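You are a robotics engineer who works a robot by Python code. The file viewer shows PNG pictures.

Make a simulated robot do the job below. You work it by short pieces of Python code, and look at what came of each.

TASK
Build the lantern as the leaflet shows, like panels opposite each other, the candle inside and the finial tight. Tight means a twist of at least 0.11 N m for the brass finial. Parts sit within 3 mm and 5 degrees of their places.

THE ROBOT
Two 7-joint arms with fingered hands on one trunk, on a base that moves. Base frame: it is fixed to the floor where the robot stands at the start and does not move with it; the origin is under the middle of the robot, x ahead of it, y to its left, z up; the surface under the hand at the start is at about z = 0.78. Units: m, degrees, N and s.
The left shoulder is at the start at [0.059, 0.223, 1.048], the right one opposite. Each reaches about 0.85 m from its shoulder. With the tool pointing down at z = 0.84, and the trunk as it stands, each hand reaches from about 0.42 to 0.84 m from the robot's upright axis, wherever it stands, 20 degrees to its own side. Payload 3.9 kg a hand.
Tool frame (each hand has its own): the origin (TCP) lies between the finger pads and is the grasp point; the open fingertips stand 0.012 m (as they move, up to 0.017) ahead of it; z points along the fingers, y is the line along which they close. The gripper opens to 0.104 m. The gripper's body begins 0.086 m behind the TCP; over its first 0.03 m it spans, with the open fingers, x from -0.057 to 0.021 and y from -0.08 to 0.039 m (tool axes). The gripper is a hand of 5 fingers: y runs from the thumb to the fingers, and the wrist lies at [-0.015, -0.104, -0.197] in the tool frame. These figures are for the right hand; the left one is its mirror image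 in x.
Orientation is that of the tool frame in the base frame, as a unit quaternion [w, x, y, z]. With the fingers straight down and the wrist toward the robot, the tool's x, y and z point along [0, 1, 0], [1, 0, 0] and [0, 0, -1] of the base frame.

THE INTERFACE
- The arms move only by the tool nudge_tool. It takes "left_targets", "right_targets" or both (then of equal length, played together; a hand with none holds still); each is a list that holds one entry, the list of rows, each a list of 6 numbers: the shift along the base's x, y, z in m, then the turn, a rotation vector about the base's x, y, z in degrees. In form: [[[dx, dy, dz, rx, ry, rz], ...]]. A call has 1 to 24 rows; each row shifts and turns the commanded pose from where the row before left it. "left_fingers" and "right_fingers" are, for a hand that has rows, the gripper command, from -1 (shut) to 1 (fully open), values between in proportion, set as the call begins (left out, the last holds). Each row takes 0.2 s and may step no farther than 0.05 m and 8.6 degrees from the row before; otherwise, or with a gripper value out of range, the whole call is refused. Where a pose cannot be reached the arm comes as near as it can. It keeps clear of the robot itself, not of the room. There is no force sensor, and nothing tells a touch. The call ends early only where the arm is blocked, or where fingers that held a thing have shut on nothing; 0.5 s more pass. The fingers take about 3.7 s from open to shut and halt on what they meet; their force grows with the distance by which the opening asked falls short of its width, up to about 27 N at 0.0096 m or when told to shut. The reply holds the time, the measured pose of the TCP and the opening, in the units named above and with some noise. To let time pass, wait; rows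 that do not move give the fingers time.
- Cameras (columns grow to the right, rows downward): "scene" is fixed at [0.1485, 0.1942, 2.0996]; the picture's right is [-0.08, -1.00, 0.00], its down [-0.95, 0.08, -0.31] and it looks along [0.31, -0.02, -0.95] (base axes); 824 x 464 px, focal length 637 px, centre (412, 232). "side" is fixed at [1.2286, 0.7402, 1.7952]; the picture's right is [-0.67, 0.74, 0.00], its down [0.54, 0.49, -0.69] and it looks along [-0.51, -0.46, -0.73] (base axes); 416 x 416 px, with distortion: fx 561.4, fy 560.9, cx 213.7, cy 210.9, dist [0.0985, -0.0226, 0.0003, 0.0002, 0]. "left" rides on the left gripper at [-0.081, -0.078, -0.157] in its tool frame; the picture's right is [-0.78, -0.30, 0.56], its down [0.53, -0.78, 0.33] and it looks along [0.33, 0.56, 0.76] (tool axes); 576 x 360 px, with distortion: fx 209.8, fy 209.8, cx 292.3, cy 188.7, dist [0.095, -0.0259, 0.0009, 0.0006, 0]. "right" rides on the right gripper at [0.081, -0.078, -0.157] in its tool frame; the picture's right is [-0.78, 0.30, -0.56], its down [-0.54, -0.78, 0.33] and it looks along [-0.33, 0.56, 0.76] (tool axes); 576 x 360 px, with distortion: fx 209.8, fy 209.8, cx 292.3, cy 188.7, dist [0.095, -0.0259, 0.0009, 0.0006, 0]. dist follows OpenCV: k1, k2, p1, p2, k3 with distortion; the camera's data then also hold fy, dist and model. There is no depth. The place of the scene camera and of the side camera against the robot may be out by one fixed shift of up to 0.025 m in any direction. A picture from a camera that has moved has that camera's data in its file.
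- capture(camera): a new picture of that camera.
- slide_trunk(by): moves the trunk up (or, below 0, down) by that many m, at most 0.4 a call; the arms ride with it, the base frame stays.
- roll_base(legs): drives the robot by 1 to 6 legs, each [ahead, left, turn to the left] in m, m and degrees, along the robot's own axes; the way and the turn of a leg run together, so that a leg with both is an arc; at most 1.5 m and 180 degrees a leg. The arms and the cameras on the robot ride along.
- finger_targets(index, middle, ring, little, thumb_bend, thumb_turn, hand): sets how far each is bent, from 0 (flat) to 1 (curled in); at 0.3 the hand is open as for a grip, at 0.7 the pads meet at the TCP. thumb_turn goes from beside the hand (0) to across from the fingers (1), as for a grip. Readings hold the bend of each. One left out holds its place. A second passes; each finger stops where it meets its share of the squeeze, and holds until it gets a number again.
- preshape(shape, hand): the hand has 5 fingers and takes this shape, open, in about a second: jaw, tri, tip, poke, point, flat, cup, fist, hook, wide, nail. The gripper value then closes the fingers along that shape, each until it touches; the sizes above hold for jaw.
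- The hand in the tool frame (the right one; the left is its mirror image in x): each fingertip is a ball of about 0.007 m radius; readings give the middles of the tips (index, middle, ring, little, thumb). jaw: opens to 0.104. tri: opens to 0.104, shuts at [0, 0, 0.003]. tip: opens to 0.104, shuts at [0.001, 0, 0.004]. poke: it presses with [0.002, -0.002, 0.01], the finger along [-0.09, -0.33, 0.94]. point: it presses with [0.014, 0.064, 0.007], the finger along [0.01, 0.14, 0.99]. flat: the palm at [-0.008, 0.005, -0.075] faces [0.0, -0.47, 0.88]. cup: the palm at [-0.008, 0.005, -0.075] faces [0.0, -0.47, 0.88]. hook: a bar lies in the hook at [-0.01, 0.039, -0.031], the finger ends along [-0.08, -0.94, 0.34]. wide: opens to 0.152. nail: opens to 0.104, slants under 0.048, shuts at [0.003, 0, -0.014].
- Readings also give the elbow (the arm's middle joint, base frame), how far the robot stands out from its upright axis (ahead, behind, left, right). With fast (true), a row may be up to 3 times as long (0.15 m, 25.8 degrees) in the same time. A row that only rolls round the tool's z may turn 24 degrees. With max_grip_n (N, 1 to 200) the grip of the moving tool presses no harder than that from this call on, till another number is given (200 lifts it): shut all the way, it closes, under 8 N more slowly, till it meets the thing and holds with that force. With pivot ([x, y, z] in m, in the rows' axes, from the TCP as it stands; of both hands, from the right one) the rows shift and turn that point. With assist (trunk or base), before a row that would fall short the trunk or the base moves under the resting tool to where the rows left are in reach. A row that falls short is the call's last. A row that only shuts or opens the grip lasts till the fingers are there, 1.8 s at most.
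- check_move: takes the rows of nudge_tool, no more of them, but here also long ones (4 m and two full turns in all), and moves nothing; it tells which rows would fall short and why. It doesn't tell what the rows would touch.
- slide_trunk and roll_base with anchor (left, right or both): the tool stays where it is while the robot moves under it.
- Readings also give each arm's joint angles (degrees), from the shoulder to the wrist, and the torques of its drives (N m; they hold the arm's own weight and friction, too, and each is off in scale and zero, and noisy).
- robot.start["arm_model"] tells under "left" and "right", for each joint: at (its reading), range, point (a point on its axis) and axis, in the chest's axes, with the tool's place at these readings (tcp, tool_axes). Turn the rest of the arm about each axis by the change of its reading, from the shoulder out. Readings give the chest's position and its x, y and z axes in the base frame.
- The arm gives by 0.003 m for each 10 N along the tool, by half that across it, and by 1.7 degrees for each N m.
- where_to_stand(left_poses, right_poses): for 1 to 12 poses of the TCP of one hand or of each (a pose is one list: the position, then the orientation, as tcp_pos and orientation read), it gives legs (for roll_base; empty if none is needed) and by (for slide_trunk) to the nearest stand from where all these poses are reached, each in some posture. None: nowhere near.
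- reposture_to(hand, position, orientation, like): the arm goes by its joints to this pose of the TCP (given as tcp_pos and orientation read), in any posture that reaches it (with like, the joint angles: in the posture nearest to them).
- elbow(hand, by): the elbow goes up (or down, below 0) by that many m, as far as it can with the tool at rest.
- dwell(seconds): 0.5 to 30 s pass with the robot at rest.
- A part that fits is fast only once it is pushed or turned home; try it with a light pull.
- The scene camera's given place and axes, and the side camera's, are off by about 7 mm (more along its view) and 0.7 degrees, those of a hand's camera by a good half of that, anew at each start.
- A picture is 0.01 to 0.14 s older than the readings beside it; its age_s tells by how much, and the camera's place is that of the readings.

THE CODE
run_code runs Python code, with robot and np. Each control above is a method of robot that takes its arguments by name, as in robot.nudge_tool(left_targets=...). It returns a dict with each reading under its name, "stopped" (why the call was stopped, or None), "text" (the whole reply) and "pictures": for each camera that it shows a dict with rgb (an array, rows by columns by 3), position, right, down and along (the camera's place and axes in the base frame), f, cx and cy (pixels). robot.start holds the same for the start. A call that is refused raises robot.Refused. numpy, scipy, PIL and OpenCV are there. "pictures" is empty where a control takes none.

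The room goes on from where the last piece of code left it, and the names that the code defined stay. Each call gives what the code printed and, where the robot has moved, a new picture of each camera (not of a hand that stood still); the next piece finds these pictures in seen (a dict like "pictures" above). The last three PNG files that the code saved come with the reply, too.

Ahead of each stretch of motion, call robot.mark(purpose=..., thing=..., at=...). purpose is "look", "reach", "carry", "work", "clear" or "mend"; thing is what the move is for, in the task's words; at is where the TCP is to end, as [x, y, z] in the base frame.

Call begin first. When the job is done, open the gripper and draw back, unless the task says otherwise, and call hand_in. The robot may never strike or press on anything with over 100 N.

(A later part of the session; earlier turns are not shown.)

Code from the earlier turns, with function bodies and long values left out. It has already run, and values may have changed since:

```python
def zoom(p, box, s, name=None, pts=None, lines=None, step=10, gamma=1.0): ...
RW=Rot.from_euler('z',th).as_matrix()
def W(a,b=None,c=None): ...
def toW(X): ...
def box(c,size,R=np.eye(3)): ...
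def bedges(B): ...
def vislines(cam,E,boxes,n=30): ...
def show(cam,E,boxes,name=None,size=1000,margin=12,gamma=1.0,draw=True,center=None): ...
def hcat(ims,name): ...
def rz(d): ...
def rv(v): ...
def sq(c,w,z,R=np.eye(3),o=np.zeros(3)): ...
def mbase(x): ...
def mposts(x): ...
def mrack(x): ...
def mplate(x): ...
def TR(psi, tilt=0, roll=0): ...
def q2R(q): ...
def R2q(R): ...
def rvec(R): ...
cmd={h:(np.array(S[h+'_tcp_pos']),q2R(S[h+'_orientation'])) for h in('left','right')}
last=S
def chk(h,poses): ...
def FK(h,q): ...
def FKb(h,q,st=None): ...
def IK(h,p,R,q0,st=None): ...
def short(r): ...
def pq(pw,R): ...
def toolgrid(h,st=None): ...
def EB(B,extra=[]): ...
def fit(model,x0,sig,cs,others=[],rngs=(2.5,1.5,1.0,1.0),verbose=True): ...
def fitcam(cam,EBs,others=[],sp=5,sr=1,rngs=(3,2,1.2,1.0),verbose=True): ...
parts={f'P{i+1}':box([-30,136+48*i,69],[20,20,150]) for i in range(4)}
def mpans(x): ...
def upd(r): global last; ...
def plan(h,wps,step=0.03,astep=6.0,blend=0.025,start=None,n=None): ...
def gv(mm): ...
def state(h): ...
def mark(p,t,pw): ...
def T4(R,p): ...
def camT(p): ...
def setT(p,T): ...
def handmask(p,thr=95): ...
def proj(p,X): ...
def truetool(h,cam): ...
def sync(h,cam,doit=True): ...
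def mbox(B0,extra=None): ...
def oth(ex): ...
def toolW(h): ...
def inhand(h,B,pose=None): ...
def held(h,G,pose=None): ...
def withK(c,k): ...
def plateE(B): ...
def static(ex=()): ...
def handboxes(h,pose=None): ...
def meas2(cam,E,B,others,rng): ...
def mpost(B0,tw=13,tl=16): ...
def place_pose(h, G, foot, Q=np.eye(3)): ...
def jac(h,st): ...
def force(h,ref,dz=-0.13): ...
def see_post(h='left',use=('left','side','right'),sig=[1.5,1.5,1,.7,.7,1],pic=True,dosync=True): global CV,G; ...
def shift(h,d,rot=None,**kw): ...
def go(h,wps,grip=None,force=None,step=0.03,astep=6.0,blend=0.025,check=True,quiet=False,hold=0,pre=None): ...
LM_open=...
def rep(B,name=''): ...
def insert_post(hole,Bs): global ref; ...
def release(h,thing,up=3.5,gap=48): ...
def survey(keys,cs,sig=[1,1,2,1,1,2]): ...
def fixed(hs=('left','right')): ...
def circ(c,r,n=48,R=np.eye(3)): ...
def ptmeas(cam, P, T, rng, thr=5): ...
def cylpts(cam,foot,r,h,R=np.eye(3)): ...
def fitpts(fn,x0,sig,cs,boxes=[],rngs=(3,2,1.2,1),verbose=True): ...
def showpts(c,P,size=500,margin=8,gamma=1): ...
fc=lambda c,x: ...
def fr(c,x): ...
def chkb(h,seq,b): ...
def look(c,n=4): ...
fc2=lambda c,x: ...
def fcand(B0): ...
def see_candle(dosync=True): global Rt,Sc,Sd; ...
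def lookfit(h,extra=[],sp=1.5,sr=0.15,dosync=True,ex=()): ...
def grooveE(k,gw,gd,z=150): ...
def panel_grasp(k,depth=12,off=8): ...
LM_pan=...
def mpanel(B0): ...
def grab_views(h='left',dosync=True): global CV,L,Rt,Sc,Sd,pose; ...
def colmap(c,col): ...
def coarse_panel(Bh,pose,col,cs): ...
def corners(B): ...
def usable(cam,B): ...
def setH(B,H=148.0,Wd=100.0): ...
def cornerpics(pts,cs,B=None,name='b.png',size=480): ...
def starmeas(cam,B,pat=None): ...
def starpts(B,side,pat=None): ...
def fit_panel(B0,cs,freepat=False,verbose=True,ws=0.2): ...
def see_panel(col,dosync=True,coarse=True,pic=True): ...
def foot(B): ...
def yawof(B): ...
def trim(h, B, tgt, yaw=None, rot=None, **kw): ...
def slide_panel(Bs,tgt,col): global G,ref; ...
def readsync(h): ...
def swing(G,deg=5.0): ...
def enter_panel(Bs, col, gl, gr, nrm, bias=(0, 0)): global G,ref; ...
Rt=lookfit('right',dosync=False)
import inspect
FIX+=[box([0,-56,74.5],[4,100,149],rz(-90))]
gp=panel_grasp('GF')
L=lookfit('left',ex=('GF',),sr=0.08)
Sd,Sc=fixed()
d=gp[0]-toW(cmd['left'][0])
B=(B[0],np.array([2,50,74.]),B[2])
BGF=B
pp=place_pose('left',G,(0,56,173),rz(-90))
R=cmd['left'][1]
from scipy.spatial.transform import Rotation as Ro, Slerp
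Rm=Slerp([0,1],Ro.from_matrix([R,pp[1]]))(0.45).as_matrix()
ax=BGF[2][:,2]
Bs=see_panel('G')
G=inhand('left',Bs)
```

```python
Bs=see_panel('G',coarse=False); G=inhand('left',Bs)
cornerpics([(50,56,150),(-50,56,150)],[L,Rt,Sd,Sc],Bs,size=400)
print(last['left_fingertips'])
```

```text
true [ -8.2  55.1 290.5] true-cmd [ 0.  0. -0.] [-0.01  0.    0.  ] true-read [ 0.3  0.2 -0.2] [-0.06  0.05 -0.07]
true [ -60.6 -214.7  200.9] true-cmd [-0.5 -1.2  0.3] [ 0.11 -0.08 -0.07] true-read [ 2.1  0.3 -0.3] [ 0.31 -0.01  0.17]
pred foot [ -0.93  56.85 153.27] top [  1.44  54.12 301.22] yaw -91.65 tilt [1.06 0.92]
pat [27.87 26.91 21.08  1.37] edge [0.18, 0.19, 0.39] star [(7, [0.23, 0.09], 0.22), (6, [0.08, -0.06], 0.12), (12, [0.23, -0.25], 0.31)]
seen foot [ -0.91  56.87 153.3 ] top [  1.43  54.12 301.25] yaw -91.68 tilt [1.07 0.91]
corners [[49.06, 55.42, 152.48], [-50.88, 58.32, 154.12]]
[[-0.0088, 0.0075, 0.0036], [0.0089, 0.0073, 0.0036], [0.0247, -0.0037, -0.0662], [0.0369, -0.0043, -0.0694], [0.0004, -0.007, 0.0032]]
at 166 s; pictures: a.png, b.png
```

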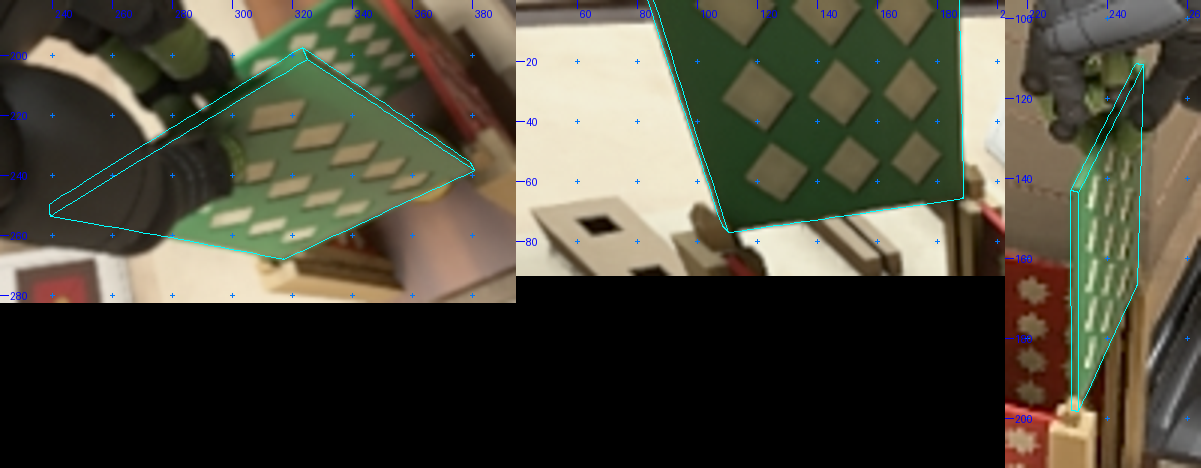

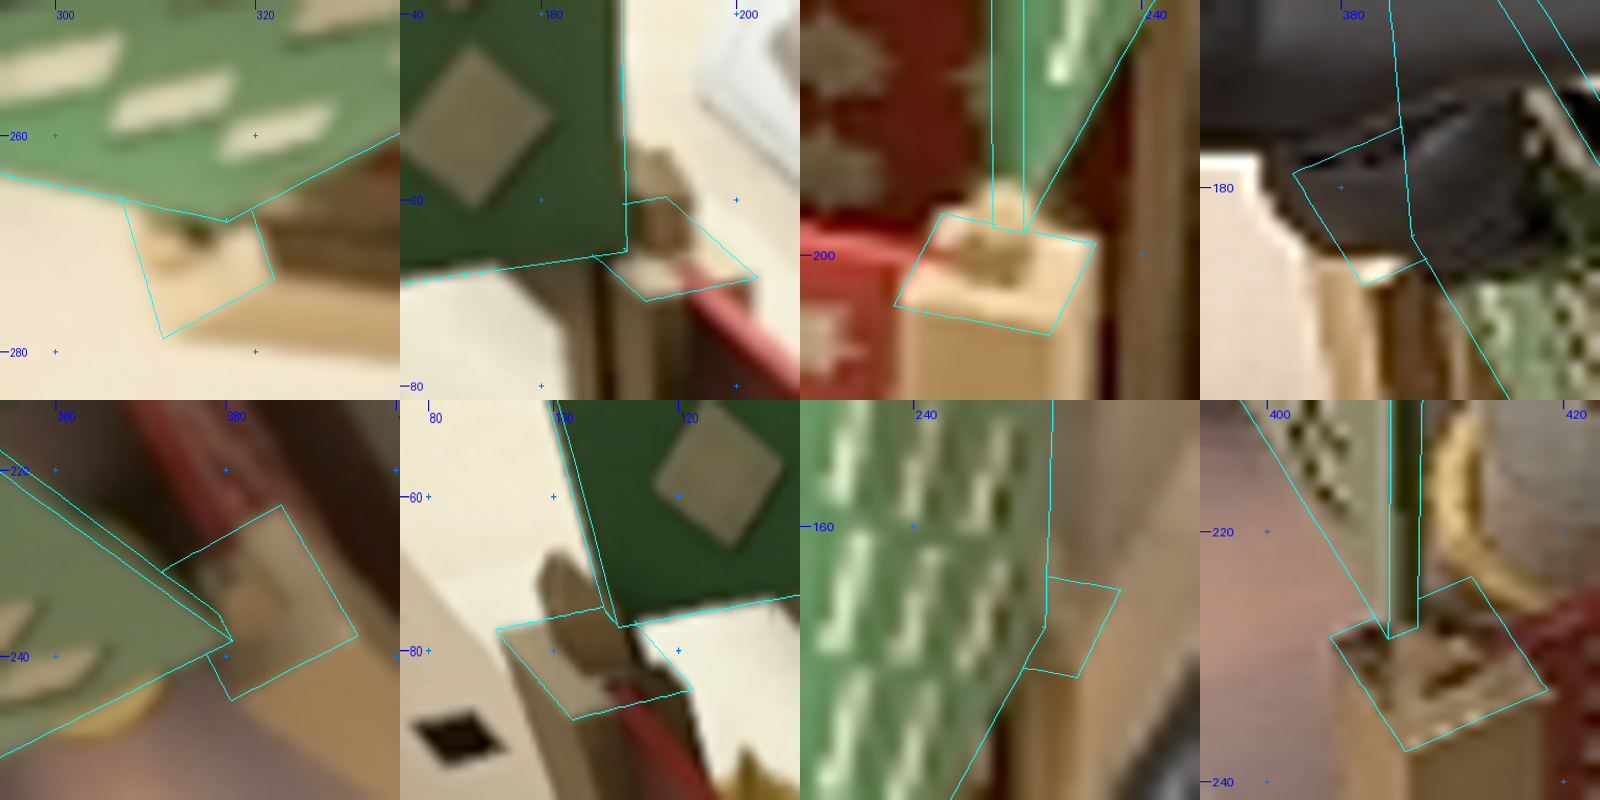

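```python
go('left',[place_pose('left',G,(0,56,153.0),rz(-90))],step=0.002,astep=0.8,blend=0.002)
Bs=see_panel('G'); G=inhand('left',Bs)
```

```text
left t 166.9 W [ -9.3  56.3 289.1] err [ 0.2 -0.2 -0.9] [-0.06 -0.13  0.42] gap 0.0005 
  q [118.2, 35.3, -69.7, 85.9, 115.5, -82.5, -16.1] tau [14.31, -0.71, 6.1, -1.3, 0.23, 0.83, 0.07]
true [ -9.1  57.9 289.6] true-cmd [ 0.4  1.4 -0.4] [ 0.04 -0.09  0.34] true-read [0.1 1.5 0.5] [ 0.1   0.04 -0.08]
true [ -60.7 -214.8  200.8] true-cmd [-0.6 -1.3  0.2] [ 0.13 -0.11 -0.08] true-read [ 2.1  0.2 -0.4] [ 0.33 -0.03  0.16]
pred foot [  0.59  57.53 152.59] top [  0.36  57.42 300.59] yaw -89.66 tilt [ 0.04 -0.09]
coarse 1.8292554396089993 (0, np.float64(0.25), np.float64(1.5))
pat [27.87 26.91 21.08  1.37] edge [0.23, 0.17, 0.25] star [(7, [0.21, 0.11], 0.23), (6, [0.03, -0.07], 0.08), (12, [0.12, -0.04], 0.28)]
seen foot [  0.64  57.47 152.78] top [ -0.17  57.23 300.77] yaw -89.85 tilt [ 0.09 -0.31]
corners [[50.64, 57.6, 153.05], [-49.36, 57.34, 152.5]]
at 167 s; pictures: scene, side, a.png
```

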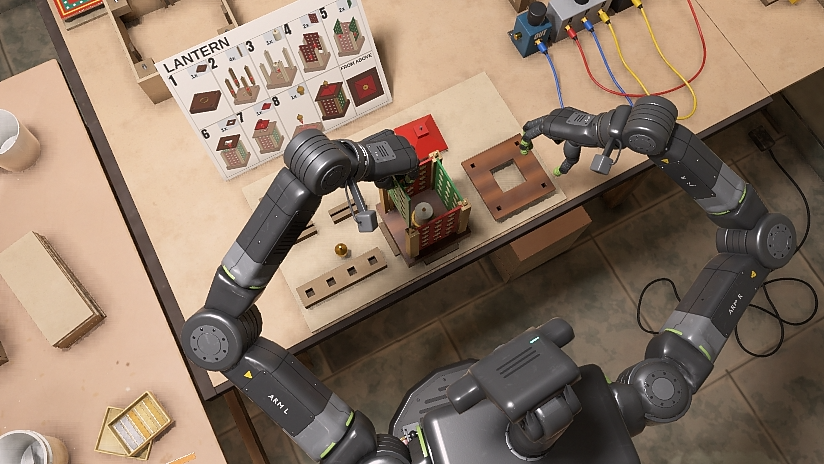

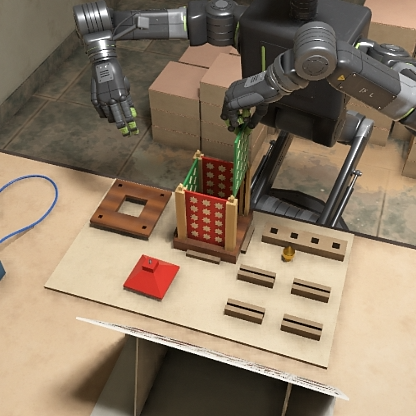

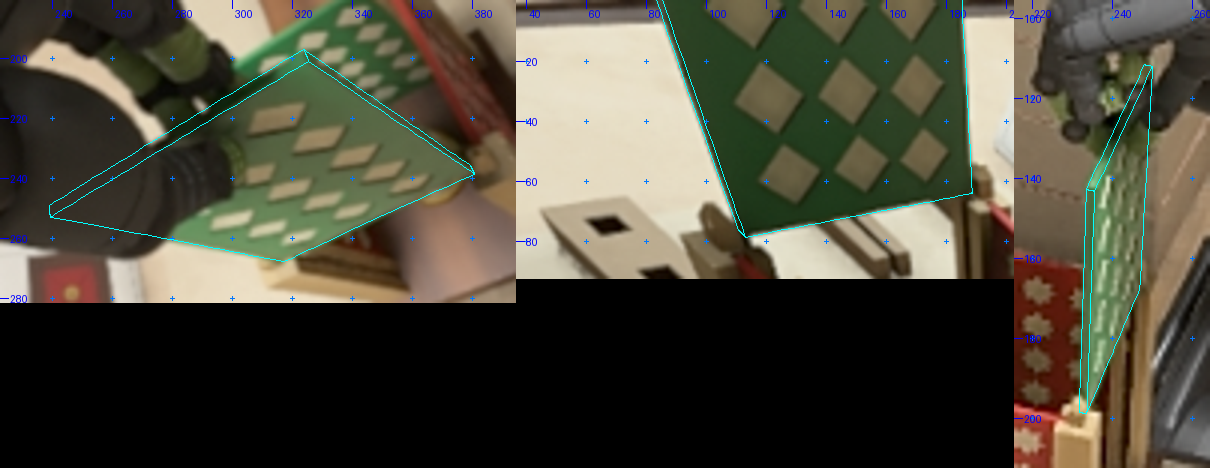

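```python
go('left',[],pre=[(-0.5,-1.3,-0.6)])
Bs=see_panel('G',coarse=False); G=inhand('left',Bs)
B=enter_panel(Bs,'G',(50,56.0),(-50,56.0),1)
if B is not None: Bs=B
```

```text
left t 167.4 W [-10.7  54.6 289.3] err [-1.  -1.9  0.3] [-0.21 -0.02 -0.04] gap 0.0004 
  q [118.2, 35.1, -69.7, 85.9, 115.5, -82.3, -15.9] tau [14.35, -1.39, 5.81, -1.59, 0.19, 0.8, 0.06]
true [ -9.4  56.6 289.4] true-cmd [0.2 0.1 0.4] [-0.11  0.01  0.01] true-read [1.3 2.  0.1] [0.1  0.03 0.05]
true [ -60.6 -214.8  200.8] true-cmd [-0.5 -1.3  0.2] [ 0.13 -0.11 -0.07] true-read [ 2.1  0.3 -0.3] [ 0.33 -0.03  0.17]
pred foot [  0.36  55.97 152.62] top [ -0.42  56.01 300.62] yaw -89.84 tilt [-0.02 -0.3 ]
pat [27.87 26.91 21.08  1.37] edge [0.27, 0.15, 0.27] star [(7, [0.15, 0.08], 0.17), (6, [0.02, -0.05], 0.1), (12, [0.19, -0.23], 0.38)]
seen foot [  0.31  56.5  152.66] top [ -0.25  56.   300.66] yaw -89.79 tilt [ 0.19 -0.21]
corners [[50.3, 56.69, 152.85], [-49.69, 56.32, 152.48]]
corner errors [[0.3, 0.69], [0.31, 0.32]] z 152.4752524693065
left t 168.6 W [-12.   54.8 283. ] err [-2.4 -1.4 -0.9] [-0.1  -0.03 -0.05] gap 0.0004 
  q [117.6, 35.5, -69.7, 86.9, 115.1, -81.7, -15.6] tau [14.15, -0.29, 5.84, -1.23, 0.2, 0.85, 0.07]
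  F on hand (W) [0.  0.2 0.1] dtau [-0.2   1.1   0.03  0.36  0.01  0.05  0.01]
true [-10.5  55.8 283.5] true-cmd [-0.9 -0.4 -0.4] [-0.03 -0.01 -0.02] true-read [1.5 1.  0.5] [0.08 0.02 0.03]
true [ -60.5 -214.6  200.9] true-cmd [-0.4 -1.1  0.3] [ 0.11 -0.08 -0.07] true-read [ 2.2  0.4 -0.2] [ 0.3  -0.    0.17]
pred foot [ -0.8   55.62 146.7 ] top [ -1.38  55.19 294.7 ] yaw -89.81 tilt [ 0.17 -0.22]
coarse 1.799448880561858 (1.2, np.float64(1.0), np.float64(-1.5))
pat [27.87 26.91 21.08  1.37] edge [0.22, 0.16, 0.41] star [(7, [0.13, 0.06], 0.15), (6, [0.08, -0.09], 0.12), (12, [0.2, -0.11], 0.32)]
seen foot [ -0.62  56.16 146.88] top [ -1.4   55.19 294.88] yaw -89.91 tilt [ 0.38 -0.3 ]
corners [[49.38, 56.24, 147.15], [-50.62, 56.09, 146.62]]
at 169 s; pictures: scene, left, side, a.png
```

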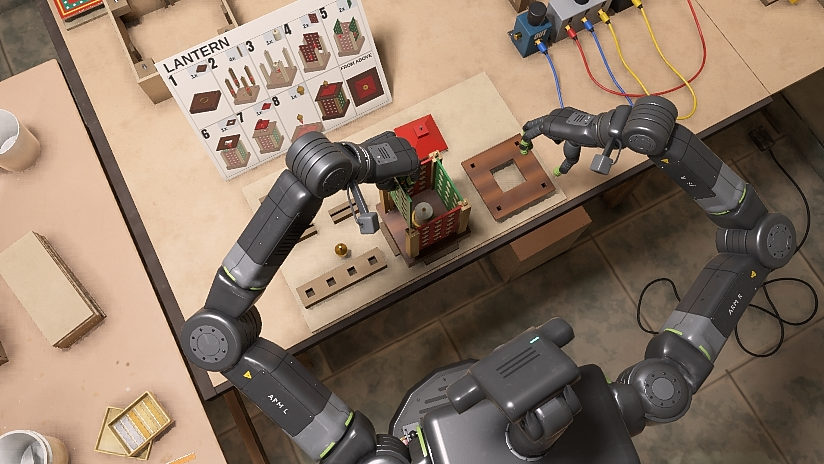

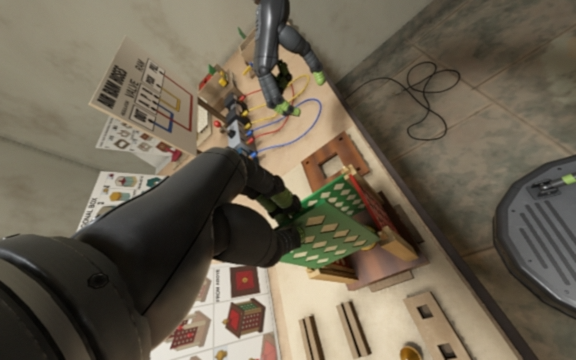

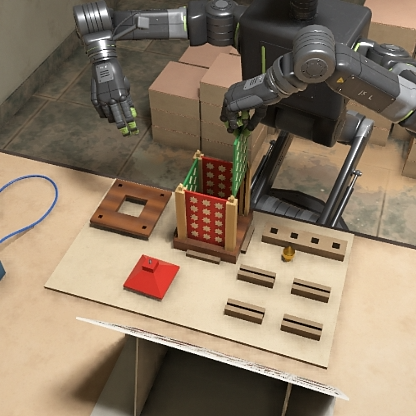

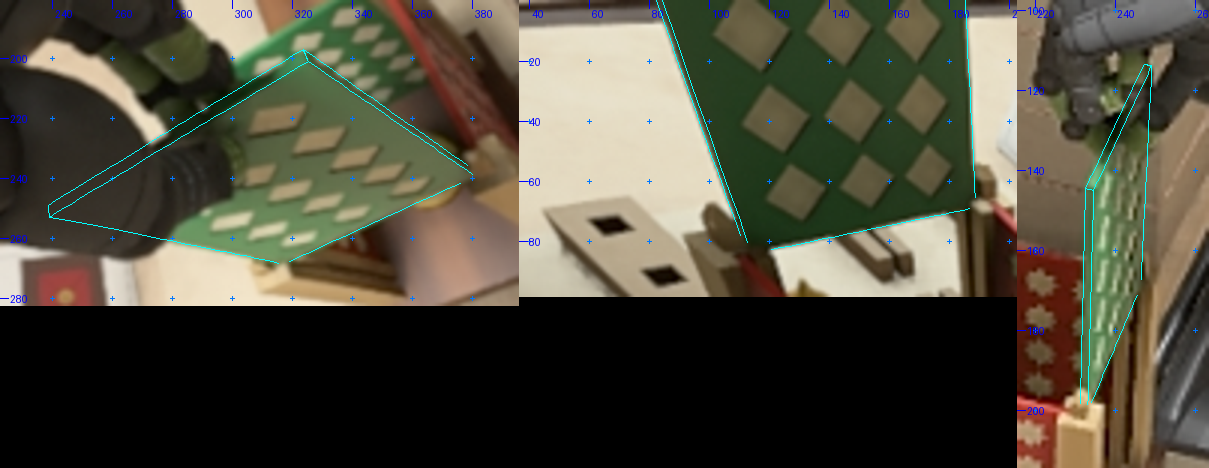

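```python
B=slide_panel(Bs,(0,56),'G')
print(B)
```

```text
true [-10.5  55.8 283.5] true-cmd [-0.9 -0.4 -0.4] [-0.03 -0.01 -0.02] true-read [1.5 1.  0.5] [0.08 0.02 0.03]
left t 171.1 W [ -8.9  54.3 161.5] err [ 0.2 -2.2 -0.1] [ 0.06  0.07 -0.06] gap 0.0005 
  q [105.7, 41.9, -74.8, 99.7, 107.7, -69.1, -16.5] tau [14.05, 0.04, 6.56, -0.54, 0.19, 0.83, 0.05]
  F on hand (W) [-0.  -0.6 -1. ] dtau [-0.1   0.33  0.72  0.69 -0.01 -0.02 -0.02]
true [ -8.6  56.2 161.8] true-cmd [ 0.6 -0.3  0.2] [ 0.1   0.08 -0.04] true-read [0.4 1.9 0.3] [0.03 0.02 0.01]
true [ -61.3 -214.9  201.1] true-cmd [-1.2 -1.4  0.5] [ 0.18 -0.17 -0.18] true-read [ 1.4  0.  -0.1] [ 0.38 -0.1   0.06]
pred foot [ 1.09 56.74 25.21] top [  0.52  55.53 173.2 ] yaw -89.96 tilt [ 0.47 -0.22]
pat [27.87 26.91 21.08  1.37] edge [0.1, 0.23, 0.32] star [(7, [0.08, -0.01], 0.11), (6, [0.12, -0.22], 0.23), (1, [0.25, -0.25], 0.25)]
seen foot [ 0.36 56.35 26.04] top [  0.53  56.65 174.04] yaw -89.21 tilt [-0.12  0.07]
corners [[50.35, 57.04, 25.98], [-49.64, 55.65, 26.09]]
left t 172.4 W [-10.1  54.6 136.5] err [-0.4 -1.3  2.9] [-0.19  0.    0.08] gap 0.0006 
  q [102.8, 42.5, -75.6, 101.3, 105.4, -66.7, -16.8] tau [11.86, 0.09, 5.02, -0.24, 0.05, 0.39, -0.06]
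  F on hand (W) [-0.1  0.   4.2] dtau [-2.19  0.05 -1.54  0.3  -0.14 -0.44 -0.11]
true [ -8.7  55.1 135.8] true-cmd [ 1.  -0.8  2.2] [-0.17  0.06 -0.06] true-read [ 1.4  0.5 -0.7] [ 0.02  0.06 -0.14]
true [ -62.2 -215.3  201.5] true-cmd [-2.1 -1.8  0.9] [ 0.29 -0.28 -0.22] true-read [ 1.  -0.4 -0.1] [ 0.49 -0.2   0.02]
pred foot [ 1.05 55.07 -0.85] top [  0.42  54.53 147.15] yaw -89.97 tilt [ 0.21 -0.25]
pat [27.87 26.91 21.08  1.37] edge [0.08, 0.16, 0.57] star [(7, [0.03, 0.02], 0.15), (4, [0.16, 0.09], 0.29), None]
seen foot [ 0.23 56.46  1.28] top [  0.26  55.89 149.28] yaw -89.4 tilt [0.22 0.01]
corners [[50.22, 56.98, 1.27], [-49.77, 55.94, 1.29]]
(array([ 0.2435, 56.1734, 75.2798]), array([ 2., 50., 74.]), array([[ 0.0104,  0.9999,  0.0002],
       [-0.9999,  0.0104, -0.0038],
       [-0.0038, -0.0002,  1.    ]]))
at 172 s; pictures: scene, left, side, a.png
```

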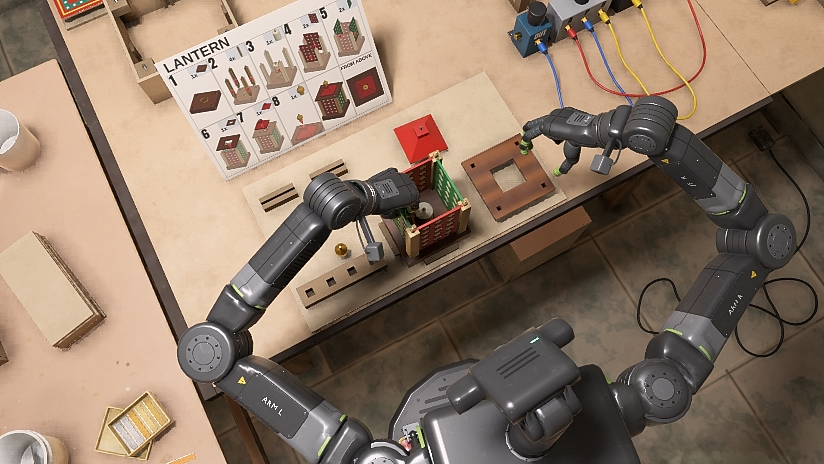

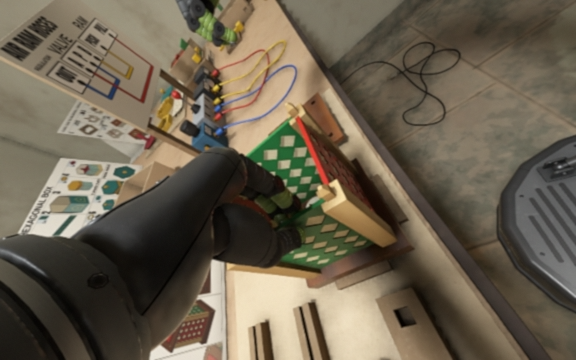

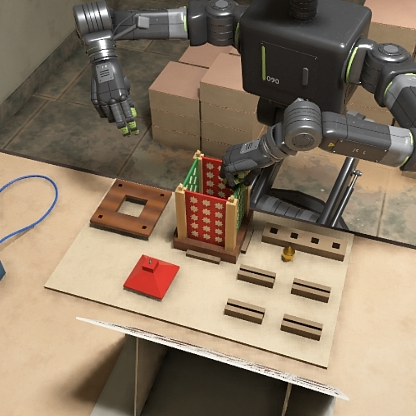

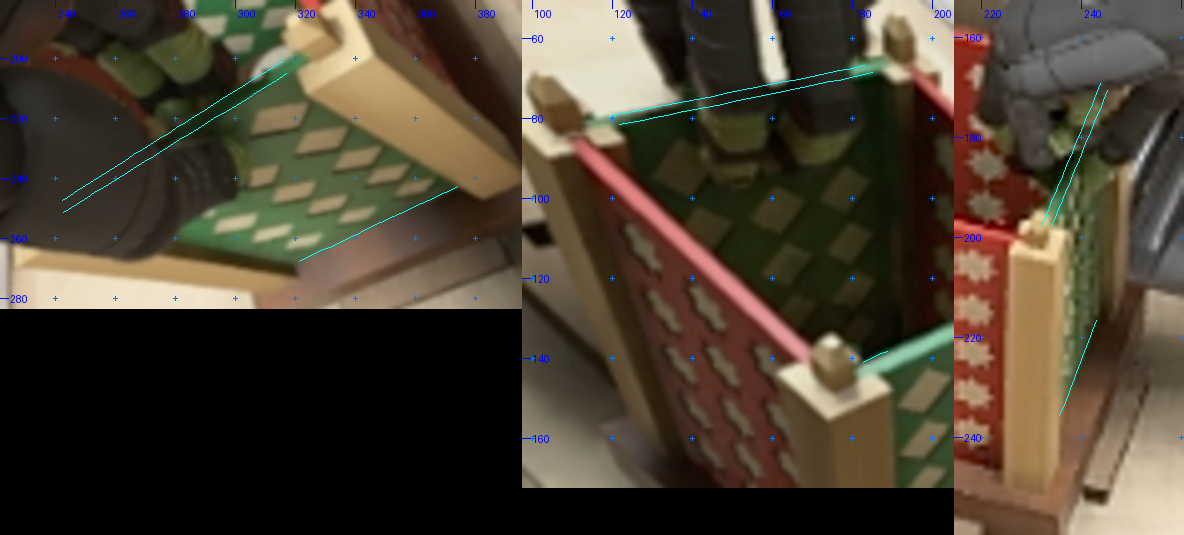

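```python
FIX+=[box([0,56,74.5],[4,100,149],rz(-90))]
release('left','green panel',2,26)
p=toW(cmd['left'][0]); R=cmd['left'][1]
mark('clear','green panel',(22,183,125))
go('left',[(np.array([p[0],p[1],192]),R),(np.array([8,125,185.]),TR(-90)),(np.array([22,183,125.]),TR(-90))],blend=0.02,grip=gv(50))
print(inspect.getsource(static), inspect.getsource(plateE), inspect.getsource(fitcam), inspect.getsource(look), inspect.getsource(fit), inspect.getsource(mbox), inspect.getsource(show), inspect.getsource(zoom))
print(last['right_fingertips'], last['left_fingertips'])
```

```text
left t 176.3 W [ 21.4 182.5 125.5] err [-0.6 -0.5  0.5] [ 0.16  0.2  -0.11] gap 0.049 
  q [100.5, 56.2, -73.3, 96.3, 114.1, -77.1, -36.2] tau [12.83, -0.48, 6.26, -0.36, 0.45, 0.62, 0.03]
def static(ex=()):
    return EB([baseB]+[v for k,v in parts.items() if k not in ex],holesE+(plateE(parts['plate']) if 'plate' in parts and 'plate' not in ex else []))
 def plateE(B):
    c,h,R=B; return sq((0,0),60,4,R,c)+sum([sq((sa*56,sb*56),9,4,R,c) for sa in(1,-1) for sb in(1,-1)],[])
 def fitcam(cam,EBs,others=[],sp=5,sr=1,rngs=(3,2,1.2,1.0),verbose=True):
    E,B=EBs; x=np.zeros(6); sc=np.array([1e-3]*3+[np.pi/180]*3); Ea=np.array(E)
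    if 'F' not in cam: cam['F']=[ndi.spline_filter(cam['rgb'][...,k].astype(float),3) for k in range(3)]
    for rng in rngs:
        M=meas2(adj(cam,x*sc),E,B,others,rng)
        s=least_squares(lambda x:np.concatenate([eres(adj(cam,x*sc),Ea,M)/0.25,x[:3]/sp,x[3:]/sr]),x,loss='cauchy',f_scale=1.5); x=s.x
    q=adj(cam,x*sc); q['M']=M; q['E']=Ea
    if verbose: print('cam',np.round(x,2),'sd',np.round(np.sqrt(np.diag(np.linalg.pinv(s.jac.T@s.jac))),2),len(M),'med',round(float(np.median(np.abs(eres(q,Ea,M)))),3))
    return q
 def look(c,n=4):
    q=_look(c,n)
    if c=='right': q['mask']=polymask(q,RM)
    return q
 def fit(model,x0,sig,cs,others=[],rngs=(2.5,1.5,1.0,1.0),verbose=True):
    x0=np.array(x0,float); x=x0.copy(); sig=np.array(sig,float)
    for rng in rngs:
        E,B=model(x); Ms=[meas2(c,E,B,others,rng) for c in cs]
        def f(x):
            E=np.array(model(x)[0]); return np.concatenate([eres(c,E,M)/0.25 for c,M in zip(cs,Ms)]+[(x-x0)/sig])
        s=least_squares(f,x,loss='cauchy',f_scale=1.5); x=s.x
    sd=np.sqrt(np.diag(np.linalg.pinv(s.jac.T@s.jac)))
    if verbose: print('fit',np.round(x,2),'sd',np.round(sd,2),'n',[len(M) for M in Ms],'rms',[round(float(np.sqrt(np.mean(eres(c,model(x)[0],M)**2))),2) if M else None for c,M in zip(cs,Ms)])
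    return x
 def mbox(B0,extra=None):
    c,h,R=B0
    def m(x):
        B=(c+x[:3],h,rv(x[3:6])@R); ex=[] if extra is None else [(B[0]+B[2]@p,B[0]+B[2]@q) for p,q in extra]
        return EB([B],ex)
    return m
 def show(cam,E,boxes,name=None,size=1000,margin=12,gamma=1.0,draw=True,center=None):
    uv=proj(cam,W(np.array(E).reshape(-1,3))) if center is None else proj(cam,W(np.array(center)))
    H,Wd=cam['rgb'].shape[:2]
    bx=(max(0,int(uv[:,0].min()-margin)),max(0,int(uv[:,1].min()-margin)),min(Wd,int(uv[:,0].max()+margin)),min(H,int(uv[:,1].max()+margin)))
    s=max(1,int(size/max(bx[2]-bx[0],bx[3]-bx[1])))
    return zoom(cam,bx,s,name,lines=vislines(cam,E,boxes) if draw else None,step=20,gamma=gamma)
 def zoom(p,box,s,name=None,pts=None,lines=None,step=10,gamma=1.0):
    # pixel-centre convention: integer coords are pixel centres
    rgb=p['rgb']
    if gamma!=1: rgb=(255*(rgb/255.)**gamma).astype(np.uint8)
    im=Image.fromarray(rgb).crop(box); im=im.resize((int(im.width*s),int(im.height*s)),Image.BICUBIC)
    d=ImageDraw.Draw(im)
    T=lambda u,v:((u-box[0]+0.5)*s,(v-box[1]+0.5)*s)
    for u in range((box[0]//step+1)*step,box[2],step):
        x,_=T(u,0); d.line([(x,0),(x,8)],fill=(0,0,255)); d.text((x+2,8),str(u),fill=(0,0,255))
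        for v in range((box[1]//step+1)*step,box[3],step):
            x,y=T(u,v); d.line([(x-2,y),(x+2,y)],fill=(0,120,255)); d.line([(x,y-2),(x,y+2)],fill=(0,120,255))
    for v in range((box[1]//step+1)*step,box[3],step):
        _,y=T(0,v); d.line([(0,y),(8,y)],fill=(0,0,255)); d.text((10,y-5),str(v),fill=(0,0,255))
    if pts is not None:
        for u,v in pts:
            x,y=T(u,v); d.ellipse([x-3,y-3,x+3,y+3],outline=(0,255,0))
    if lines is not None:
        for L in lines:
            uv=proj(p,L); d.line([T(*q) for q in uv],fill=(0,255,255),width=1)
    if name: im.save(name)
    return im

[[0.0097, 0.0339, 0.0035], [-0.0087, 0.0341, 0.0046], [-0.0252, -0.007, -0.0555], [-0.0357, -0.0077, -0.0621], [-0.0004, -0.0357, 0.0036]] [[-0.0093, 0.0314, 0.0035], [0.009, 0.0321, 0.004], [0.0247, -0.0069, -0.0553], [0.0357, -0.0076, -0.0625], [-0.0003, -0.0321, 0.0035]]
at 176 s; pictures: scene, left, side
```

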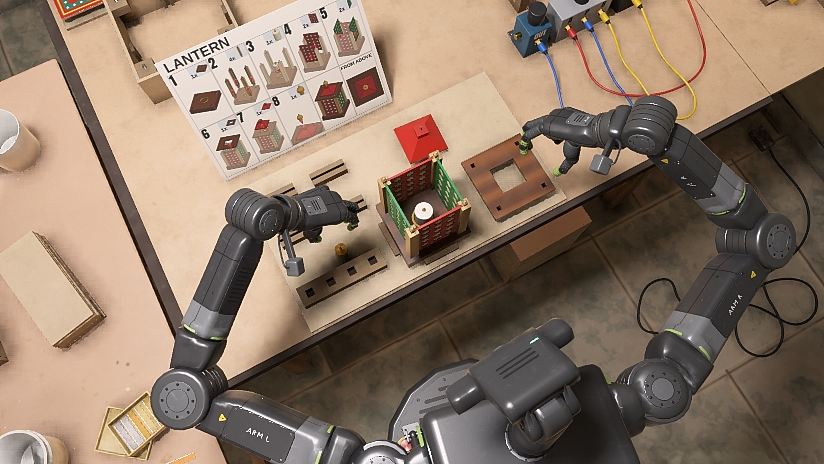

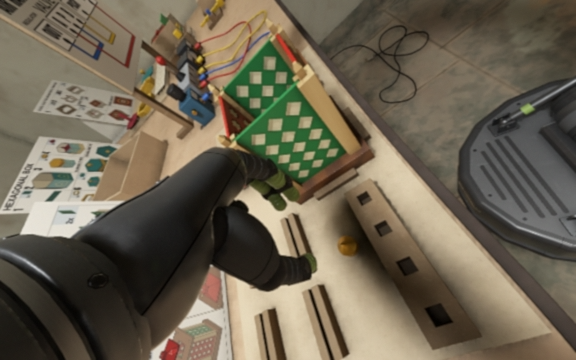

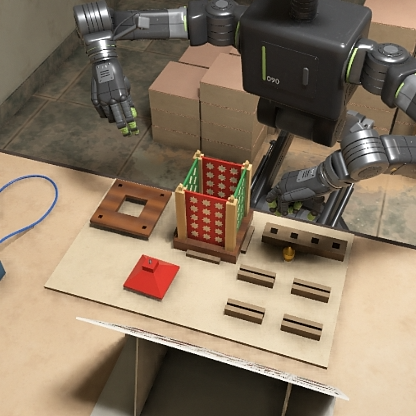

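```python
LM=LM_open
L=lookfit('left'); Rt=lookfit('right'); Sd,Sc=fixed(); CV=[L,Rt,Sd,Sc]; CVwalls=list(CV)
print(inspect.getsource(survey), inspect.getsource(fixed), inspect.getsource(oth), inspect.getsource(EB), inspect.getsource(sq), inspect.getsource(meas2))
import copy
pold=copy.deepcopy(parts)
E,Bx=static()
E2=E+sum([bedges(b) for b in FIX[-4:]],[])
print([ (b[0].round(1),b[1]) for b in FIX])
hcat([show(c,EB([parts[k] for k in ('FL','FR','NL','NR')])[0],Bx+FIX,size=700,margin=8,gamma=0.8) for c in CV[:2]],'a.png')
zoom(Rt,(0,0,576,360),2,'b.png',step=50,gamma=0.8)
```

```text
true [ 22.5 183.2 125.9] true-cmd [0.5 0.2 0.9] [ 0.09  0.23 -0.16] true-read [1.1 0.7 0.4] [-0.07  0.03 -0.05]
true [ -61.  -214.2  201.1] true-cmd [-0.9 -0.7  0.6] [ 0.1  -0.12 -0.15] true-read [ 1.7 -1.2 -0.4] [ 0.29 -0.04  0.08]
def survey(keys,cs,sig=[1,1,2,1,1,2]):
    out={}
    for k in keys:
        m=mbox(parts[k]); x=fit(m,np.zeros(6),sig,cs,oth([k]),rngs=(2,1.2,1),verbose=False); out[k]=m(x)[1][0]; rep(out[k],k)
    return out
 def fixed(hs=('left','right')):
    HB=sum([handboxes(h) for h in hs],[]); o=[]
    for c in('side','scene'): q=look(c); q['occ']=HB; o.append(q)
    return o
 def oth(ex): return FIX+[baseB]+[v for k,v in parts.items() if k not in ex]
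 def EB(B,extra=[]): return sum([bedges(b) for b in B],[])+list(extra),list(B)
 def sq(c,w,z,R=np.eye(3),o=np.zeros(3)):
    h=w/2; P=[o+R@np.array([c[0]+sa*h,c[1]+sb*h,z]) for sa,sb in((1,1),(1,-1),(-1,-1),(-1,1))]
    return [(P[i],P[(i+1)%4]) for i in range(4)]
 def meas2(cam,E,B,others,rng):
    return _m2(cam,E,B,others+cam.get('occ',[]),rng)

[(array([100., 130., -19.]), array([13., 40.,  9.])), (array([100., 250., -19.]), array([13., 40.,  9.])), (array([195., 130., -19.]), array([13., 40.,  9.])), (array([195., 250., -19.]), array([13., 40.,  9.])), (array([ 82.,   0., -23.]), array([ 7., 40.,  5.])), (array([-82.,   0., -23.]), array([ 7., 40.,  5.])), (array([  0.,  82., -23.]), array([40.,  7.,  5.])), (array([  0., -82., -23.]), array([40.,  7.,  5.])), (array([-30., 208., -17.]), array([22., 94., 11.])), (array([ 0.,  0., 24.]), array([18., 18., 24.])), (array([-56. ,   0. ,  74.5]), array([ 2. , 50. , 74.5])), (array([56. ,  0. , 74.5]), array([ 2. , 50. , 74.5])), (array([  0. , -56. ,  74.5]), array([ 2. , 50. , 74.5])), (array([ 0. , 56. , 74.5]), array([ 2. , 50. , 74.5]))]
at 176 s; pictures: a.png, b.png
```

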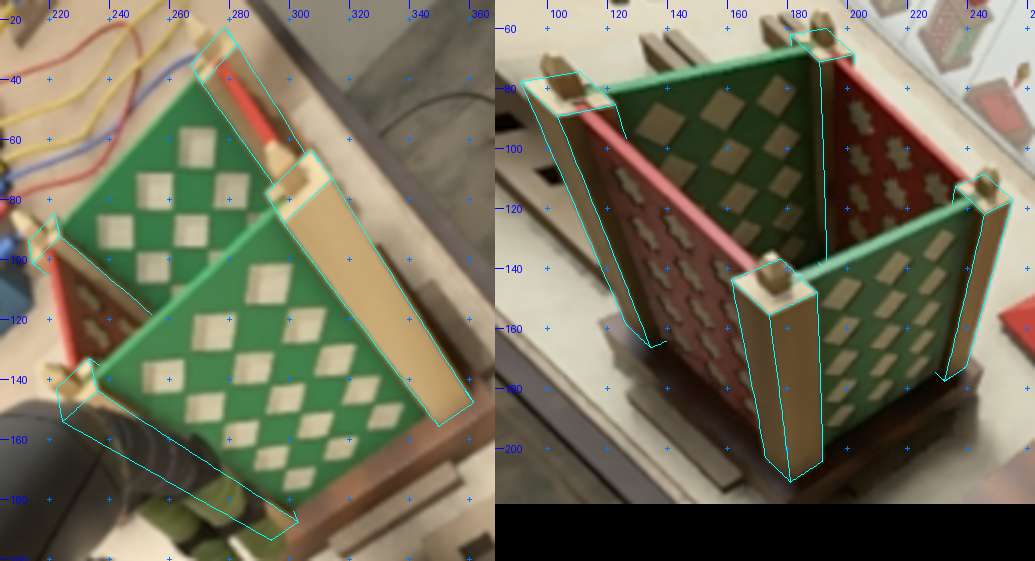

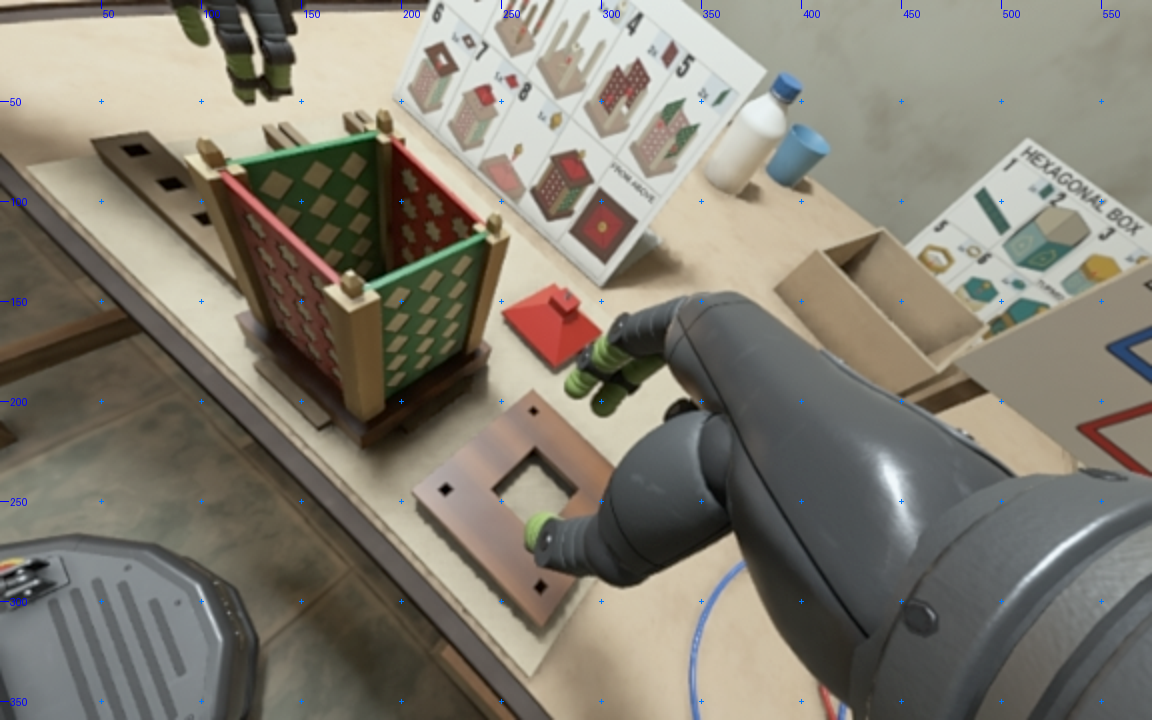

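```python
B=parts['plate']; print(B)
out=survey(['FL','FR','NL','NR'],CV)
ims=[show(c,bedges(B),[B],size=600,margin=12,gamma=0.55,draw=False) for c in (Rt,Sd,Sc)]
hcat(ims,'a.png')
hcat([zoom(Sc,(505,115,600,190),7,gamma=0.7),zoom(Sd,(260,165,340,235),7,gamma=0.7)],'b.png')
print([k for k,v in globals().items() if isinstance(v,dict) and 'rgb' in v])
```

```text
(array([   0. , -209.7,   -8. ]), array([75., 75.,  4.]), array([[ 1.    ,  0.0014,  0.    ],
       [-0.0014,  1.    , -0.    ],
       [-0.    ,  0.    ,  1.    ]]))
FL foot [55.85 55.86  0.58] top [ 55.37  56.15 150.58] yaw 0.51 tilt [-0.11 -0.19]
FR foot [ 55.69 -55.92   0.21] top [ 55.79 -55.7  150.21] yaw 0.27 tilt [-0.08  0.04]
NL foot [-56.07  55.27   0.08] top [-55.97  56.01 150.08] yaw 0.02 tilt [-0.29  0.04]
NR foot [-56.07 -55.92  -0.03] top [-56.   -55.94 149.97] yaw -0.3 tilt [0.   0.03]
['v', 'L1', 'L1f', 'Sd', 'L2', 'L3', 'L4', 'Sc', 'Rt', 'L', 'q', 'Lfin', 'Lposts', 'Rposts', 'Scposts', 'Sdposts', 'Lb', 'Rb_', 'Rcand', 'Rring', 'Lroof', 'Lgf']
at 176 s; pictures: a.png, b.png
```

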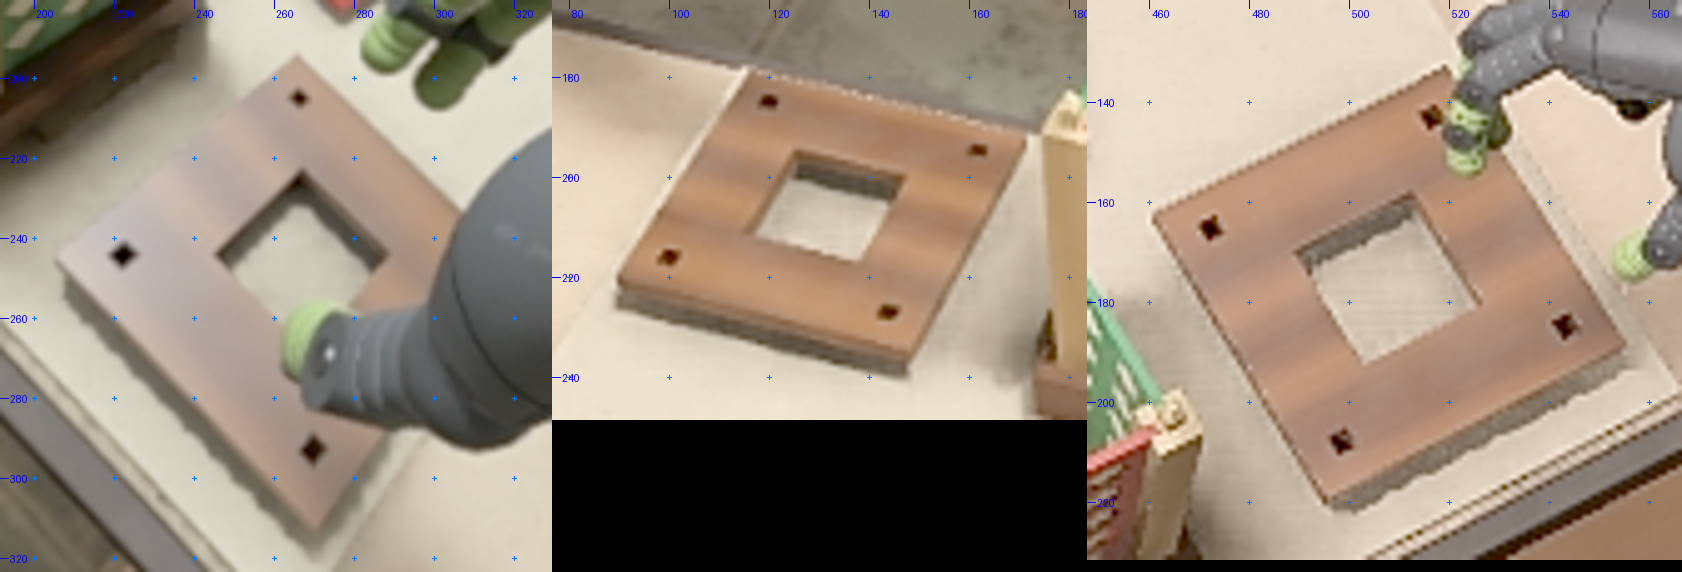

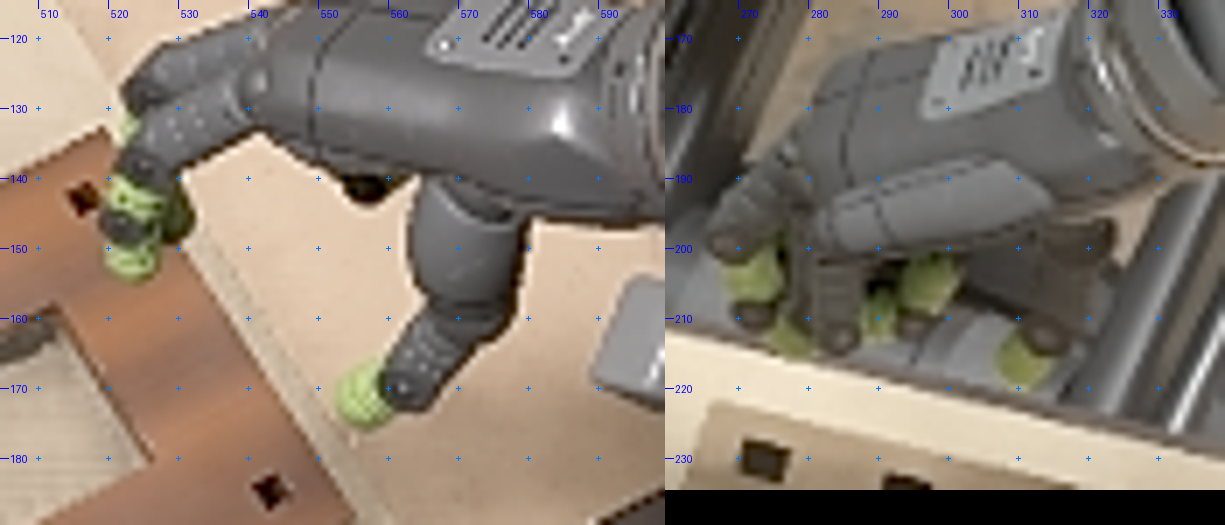

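```python
gp=(np.array([-52.5,-209.6,-4.8]),TR(0))
t=chk('right',[(W(gp[0]),gp[1]),(W(np.array([-52.5,-209,195])),gp[1]),(W(np.array([-52.5,0,195])),gp[1]),(W(np.array([-52.5,0,156])),gp[1])])['text']; print(t[:300])
assert t.startswith('every')
mark('reach','top plate',gp[0])
go('right',[(gp[0]+[0,0,60],gp[1]),(gp[0]+[0,0,20],gp[1])],grip=gv(60))
Rt=lookfit('right'); Sd,Sc=fixed()
E,Bx=static()
zoom(Rt,(0,0,576,360),2,'b.png',step=50,gamma=0.8,lines=vislines(Rt,E,Bx+FIX))
print(last['right_fingertips'])
```

```text
every row is in reach
right fingertips at the last pose, as now bent (base frame): [[0.56, 0.137, 0.97], [0.567, 0.121, 0.97], [0.537, 0.089, 1.03], [0.54, 0.079, 1.037], [0.501, 0.1, 0.972]]
right t 179.0 W [ -56.4 -211.5   13.8] err [-3.9 -1.9 -1.4] [-0.09  0.35 -0.01] gap 0.0587 
  q [82.9, 56.4, -72.2, 119.9, -124.6, 73.7, -128.8] tau [13.52, 1.24, 5.83, 0.25, -0.43, -0.52, -0.11]
true [ -53.  -211.7   12.9] true-cmd [-0.5 -2.1 -2.3] [ 0.16 -0.04  0.09] true-read [ 3.3 -0.2 -0.9] [ 0.25 -0.4   0.1 ]
[[0.0097, 0.0371, 0.0042], [-0.0086, 0.0371, 0.0042], [-0.0252, -0.007, -0.0555], [-0.0357, -0.0077, -0.0621], [0.0001, -0.0384, 0.0028]]
at 179 s; pictures: scene, right, side, b.png
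```

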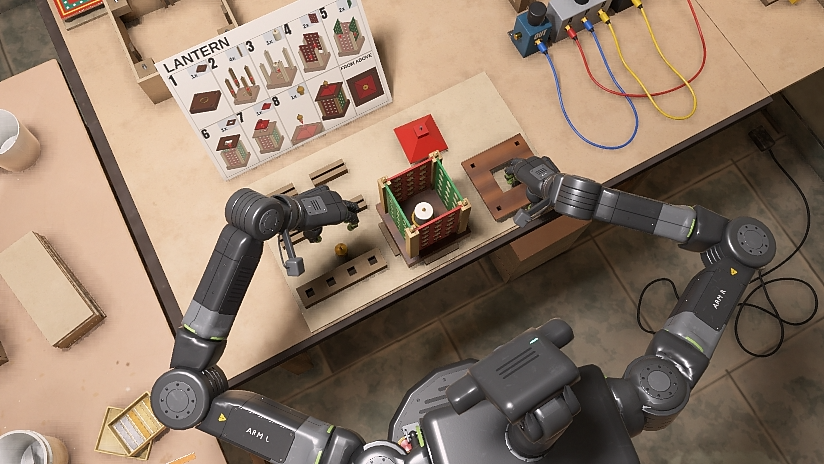

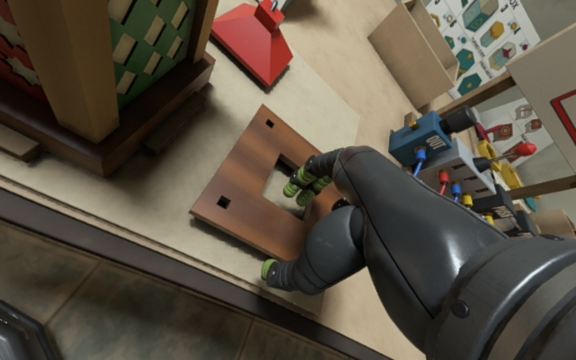

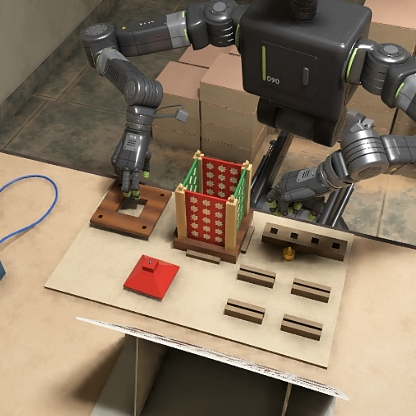

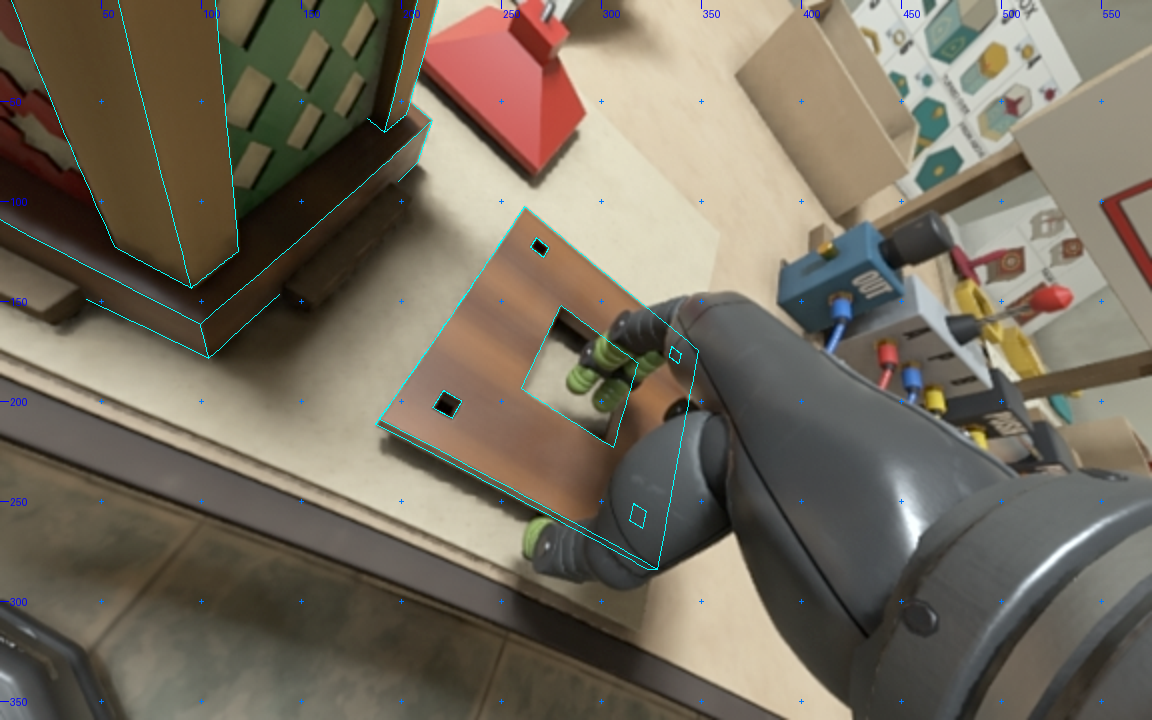

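```python
Rplate=Rt
p,R=truetool('right',Rt)
tips=[p+R@np.array(t) for t in last['right_fingertips']]
print([toW(t).round(1) for t in tips])
def ballines(cam,c,r=0.007):
    v=c-np.array(cam['position']); v/=np.linalg.norm(v); e1=np.cross(v,[0,0,1.]); e1/=np.linalg.norm(e1); e2=np.cross(v,e1)
    return np.array([c+r*(np.cos(t)*e1+np.sin(t)*e2) for t in np.linspace(0,2*np.pi,25)])
c,h,Rp=parts['plate']
ln=[W(np.linspace(a,b,10)) for z in (4,-4) for a,b in sq((0,0),60,z,Rp,c)+sq((0,0),150,z,Rp,c)]
hcat([zoom(Rt,(240,140,340,295),6,gamma=0.6,lines=ln+[ballines(Rt,t) for t in tips]),zoom(Rt,(240,140,340,295),6,gamma=0.5)],'a.png')
```

```text
[array([ -15.9, -202. ,    8.7]), array([ -15.9, -220.3,    8.7]), array([ -60. , -237.1,   68.3]), array([ -60.7, -247.6,   74.9]), array([ -91.4, -211.7,   10.1])]
at 179 s; pictures: a.png
```

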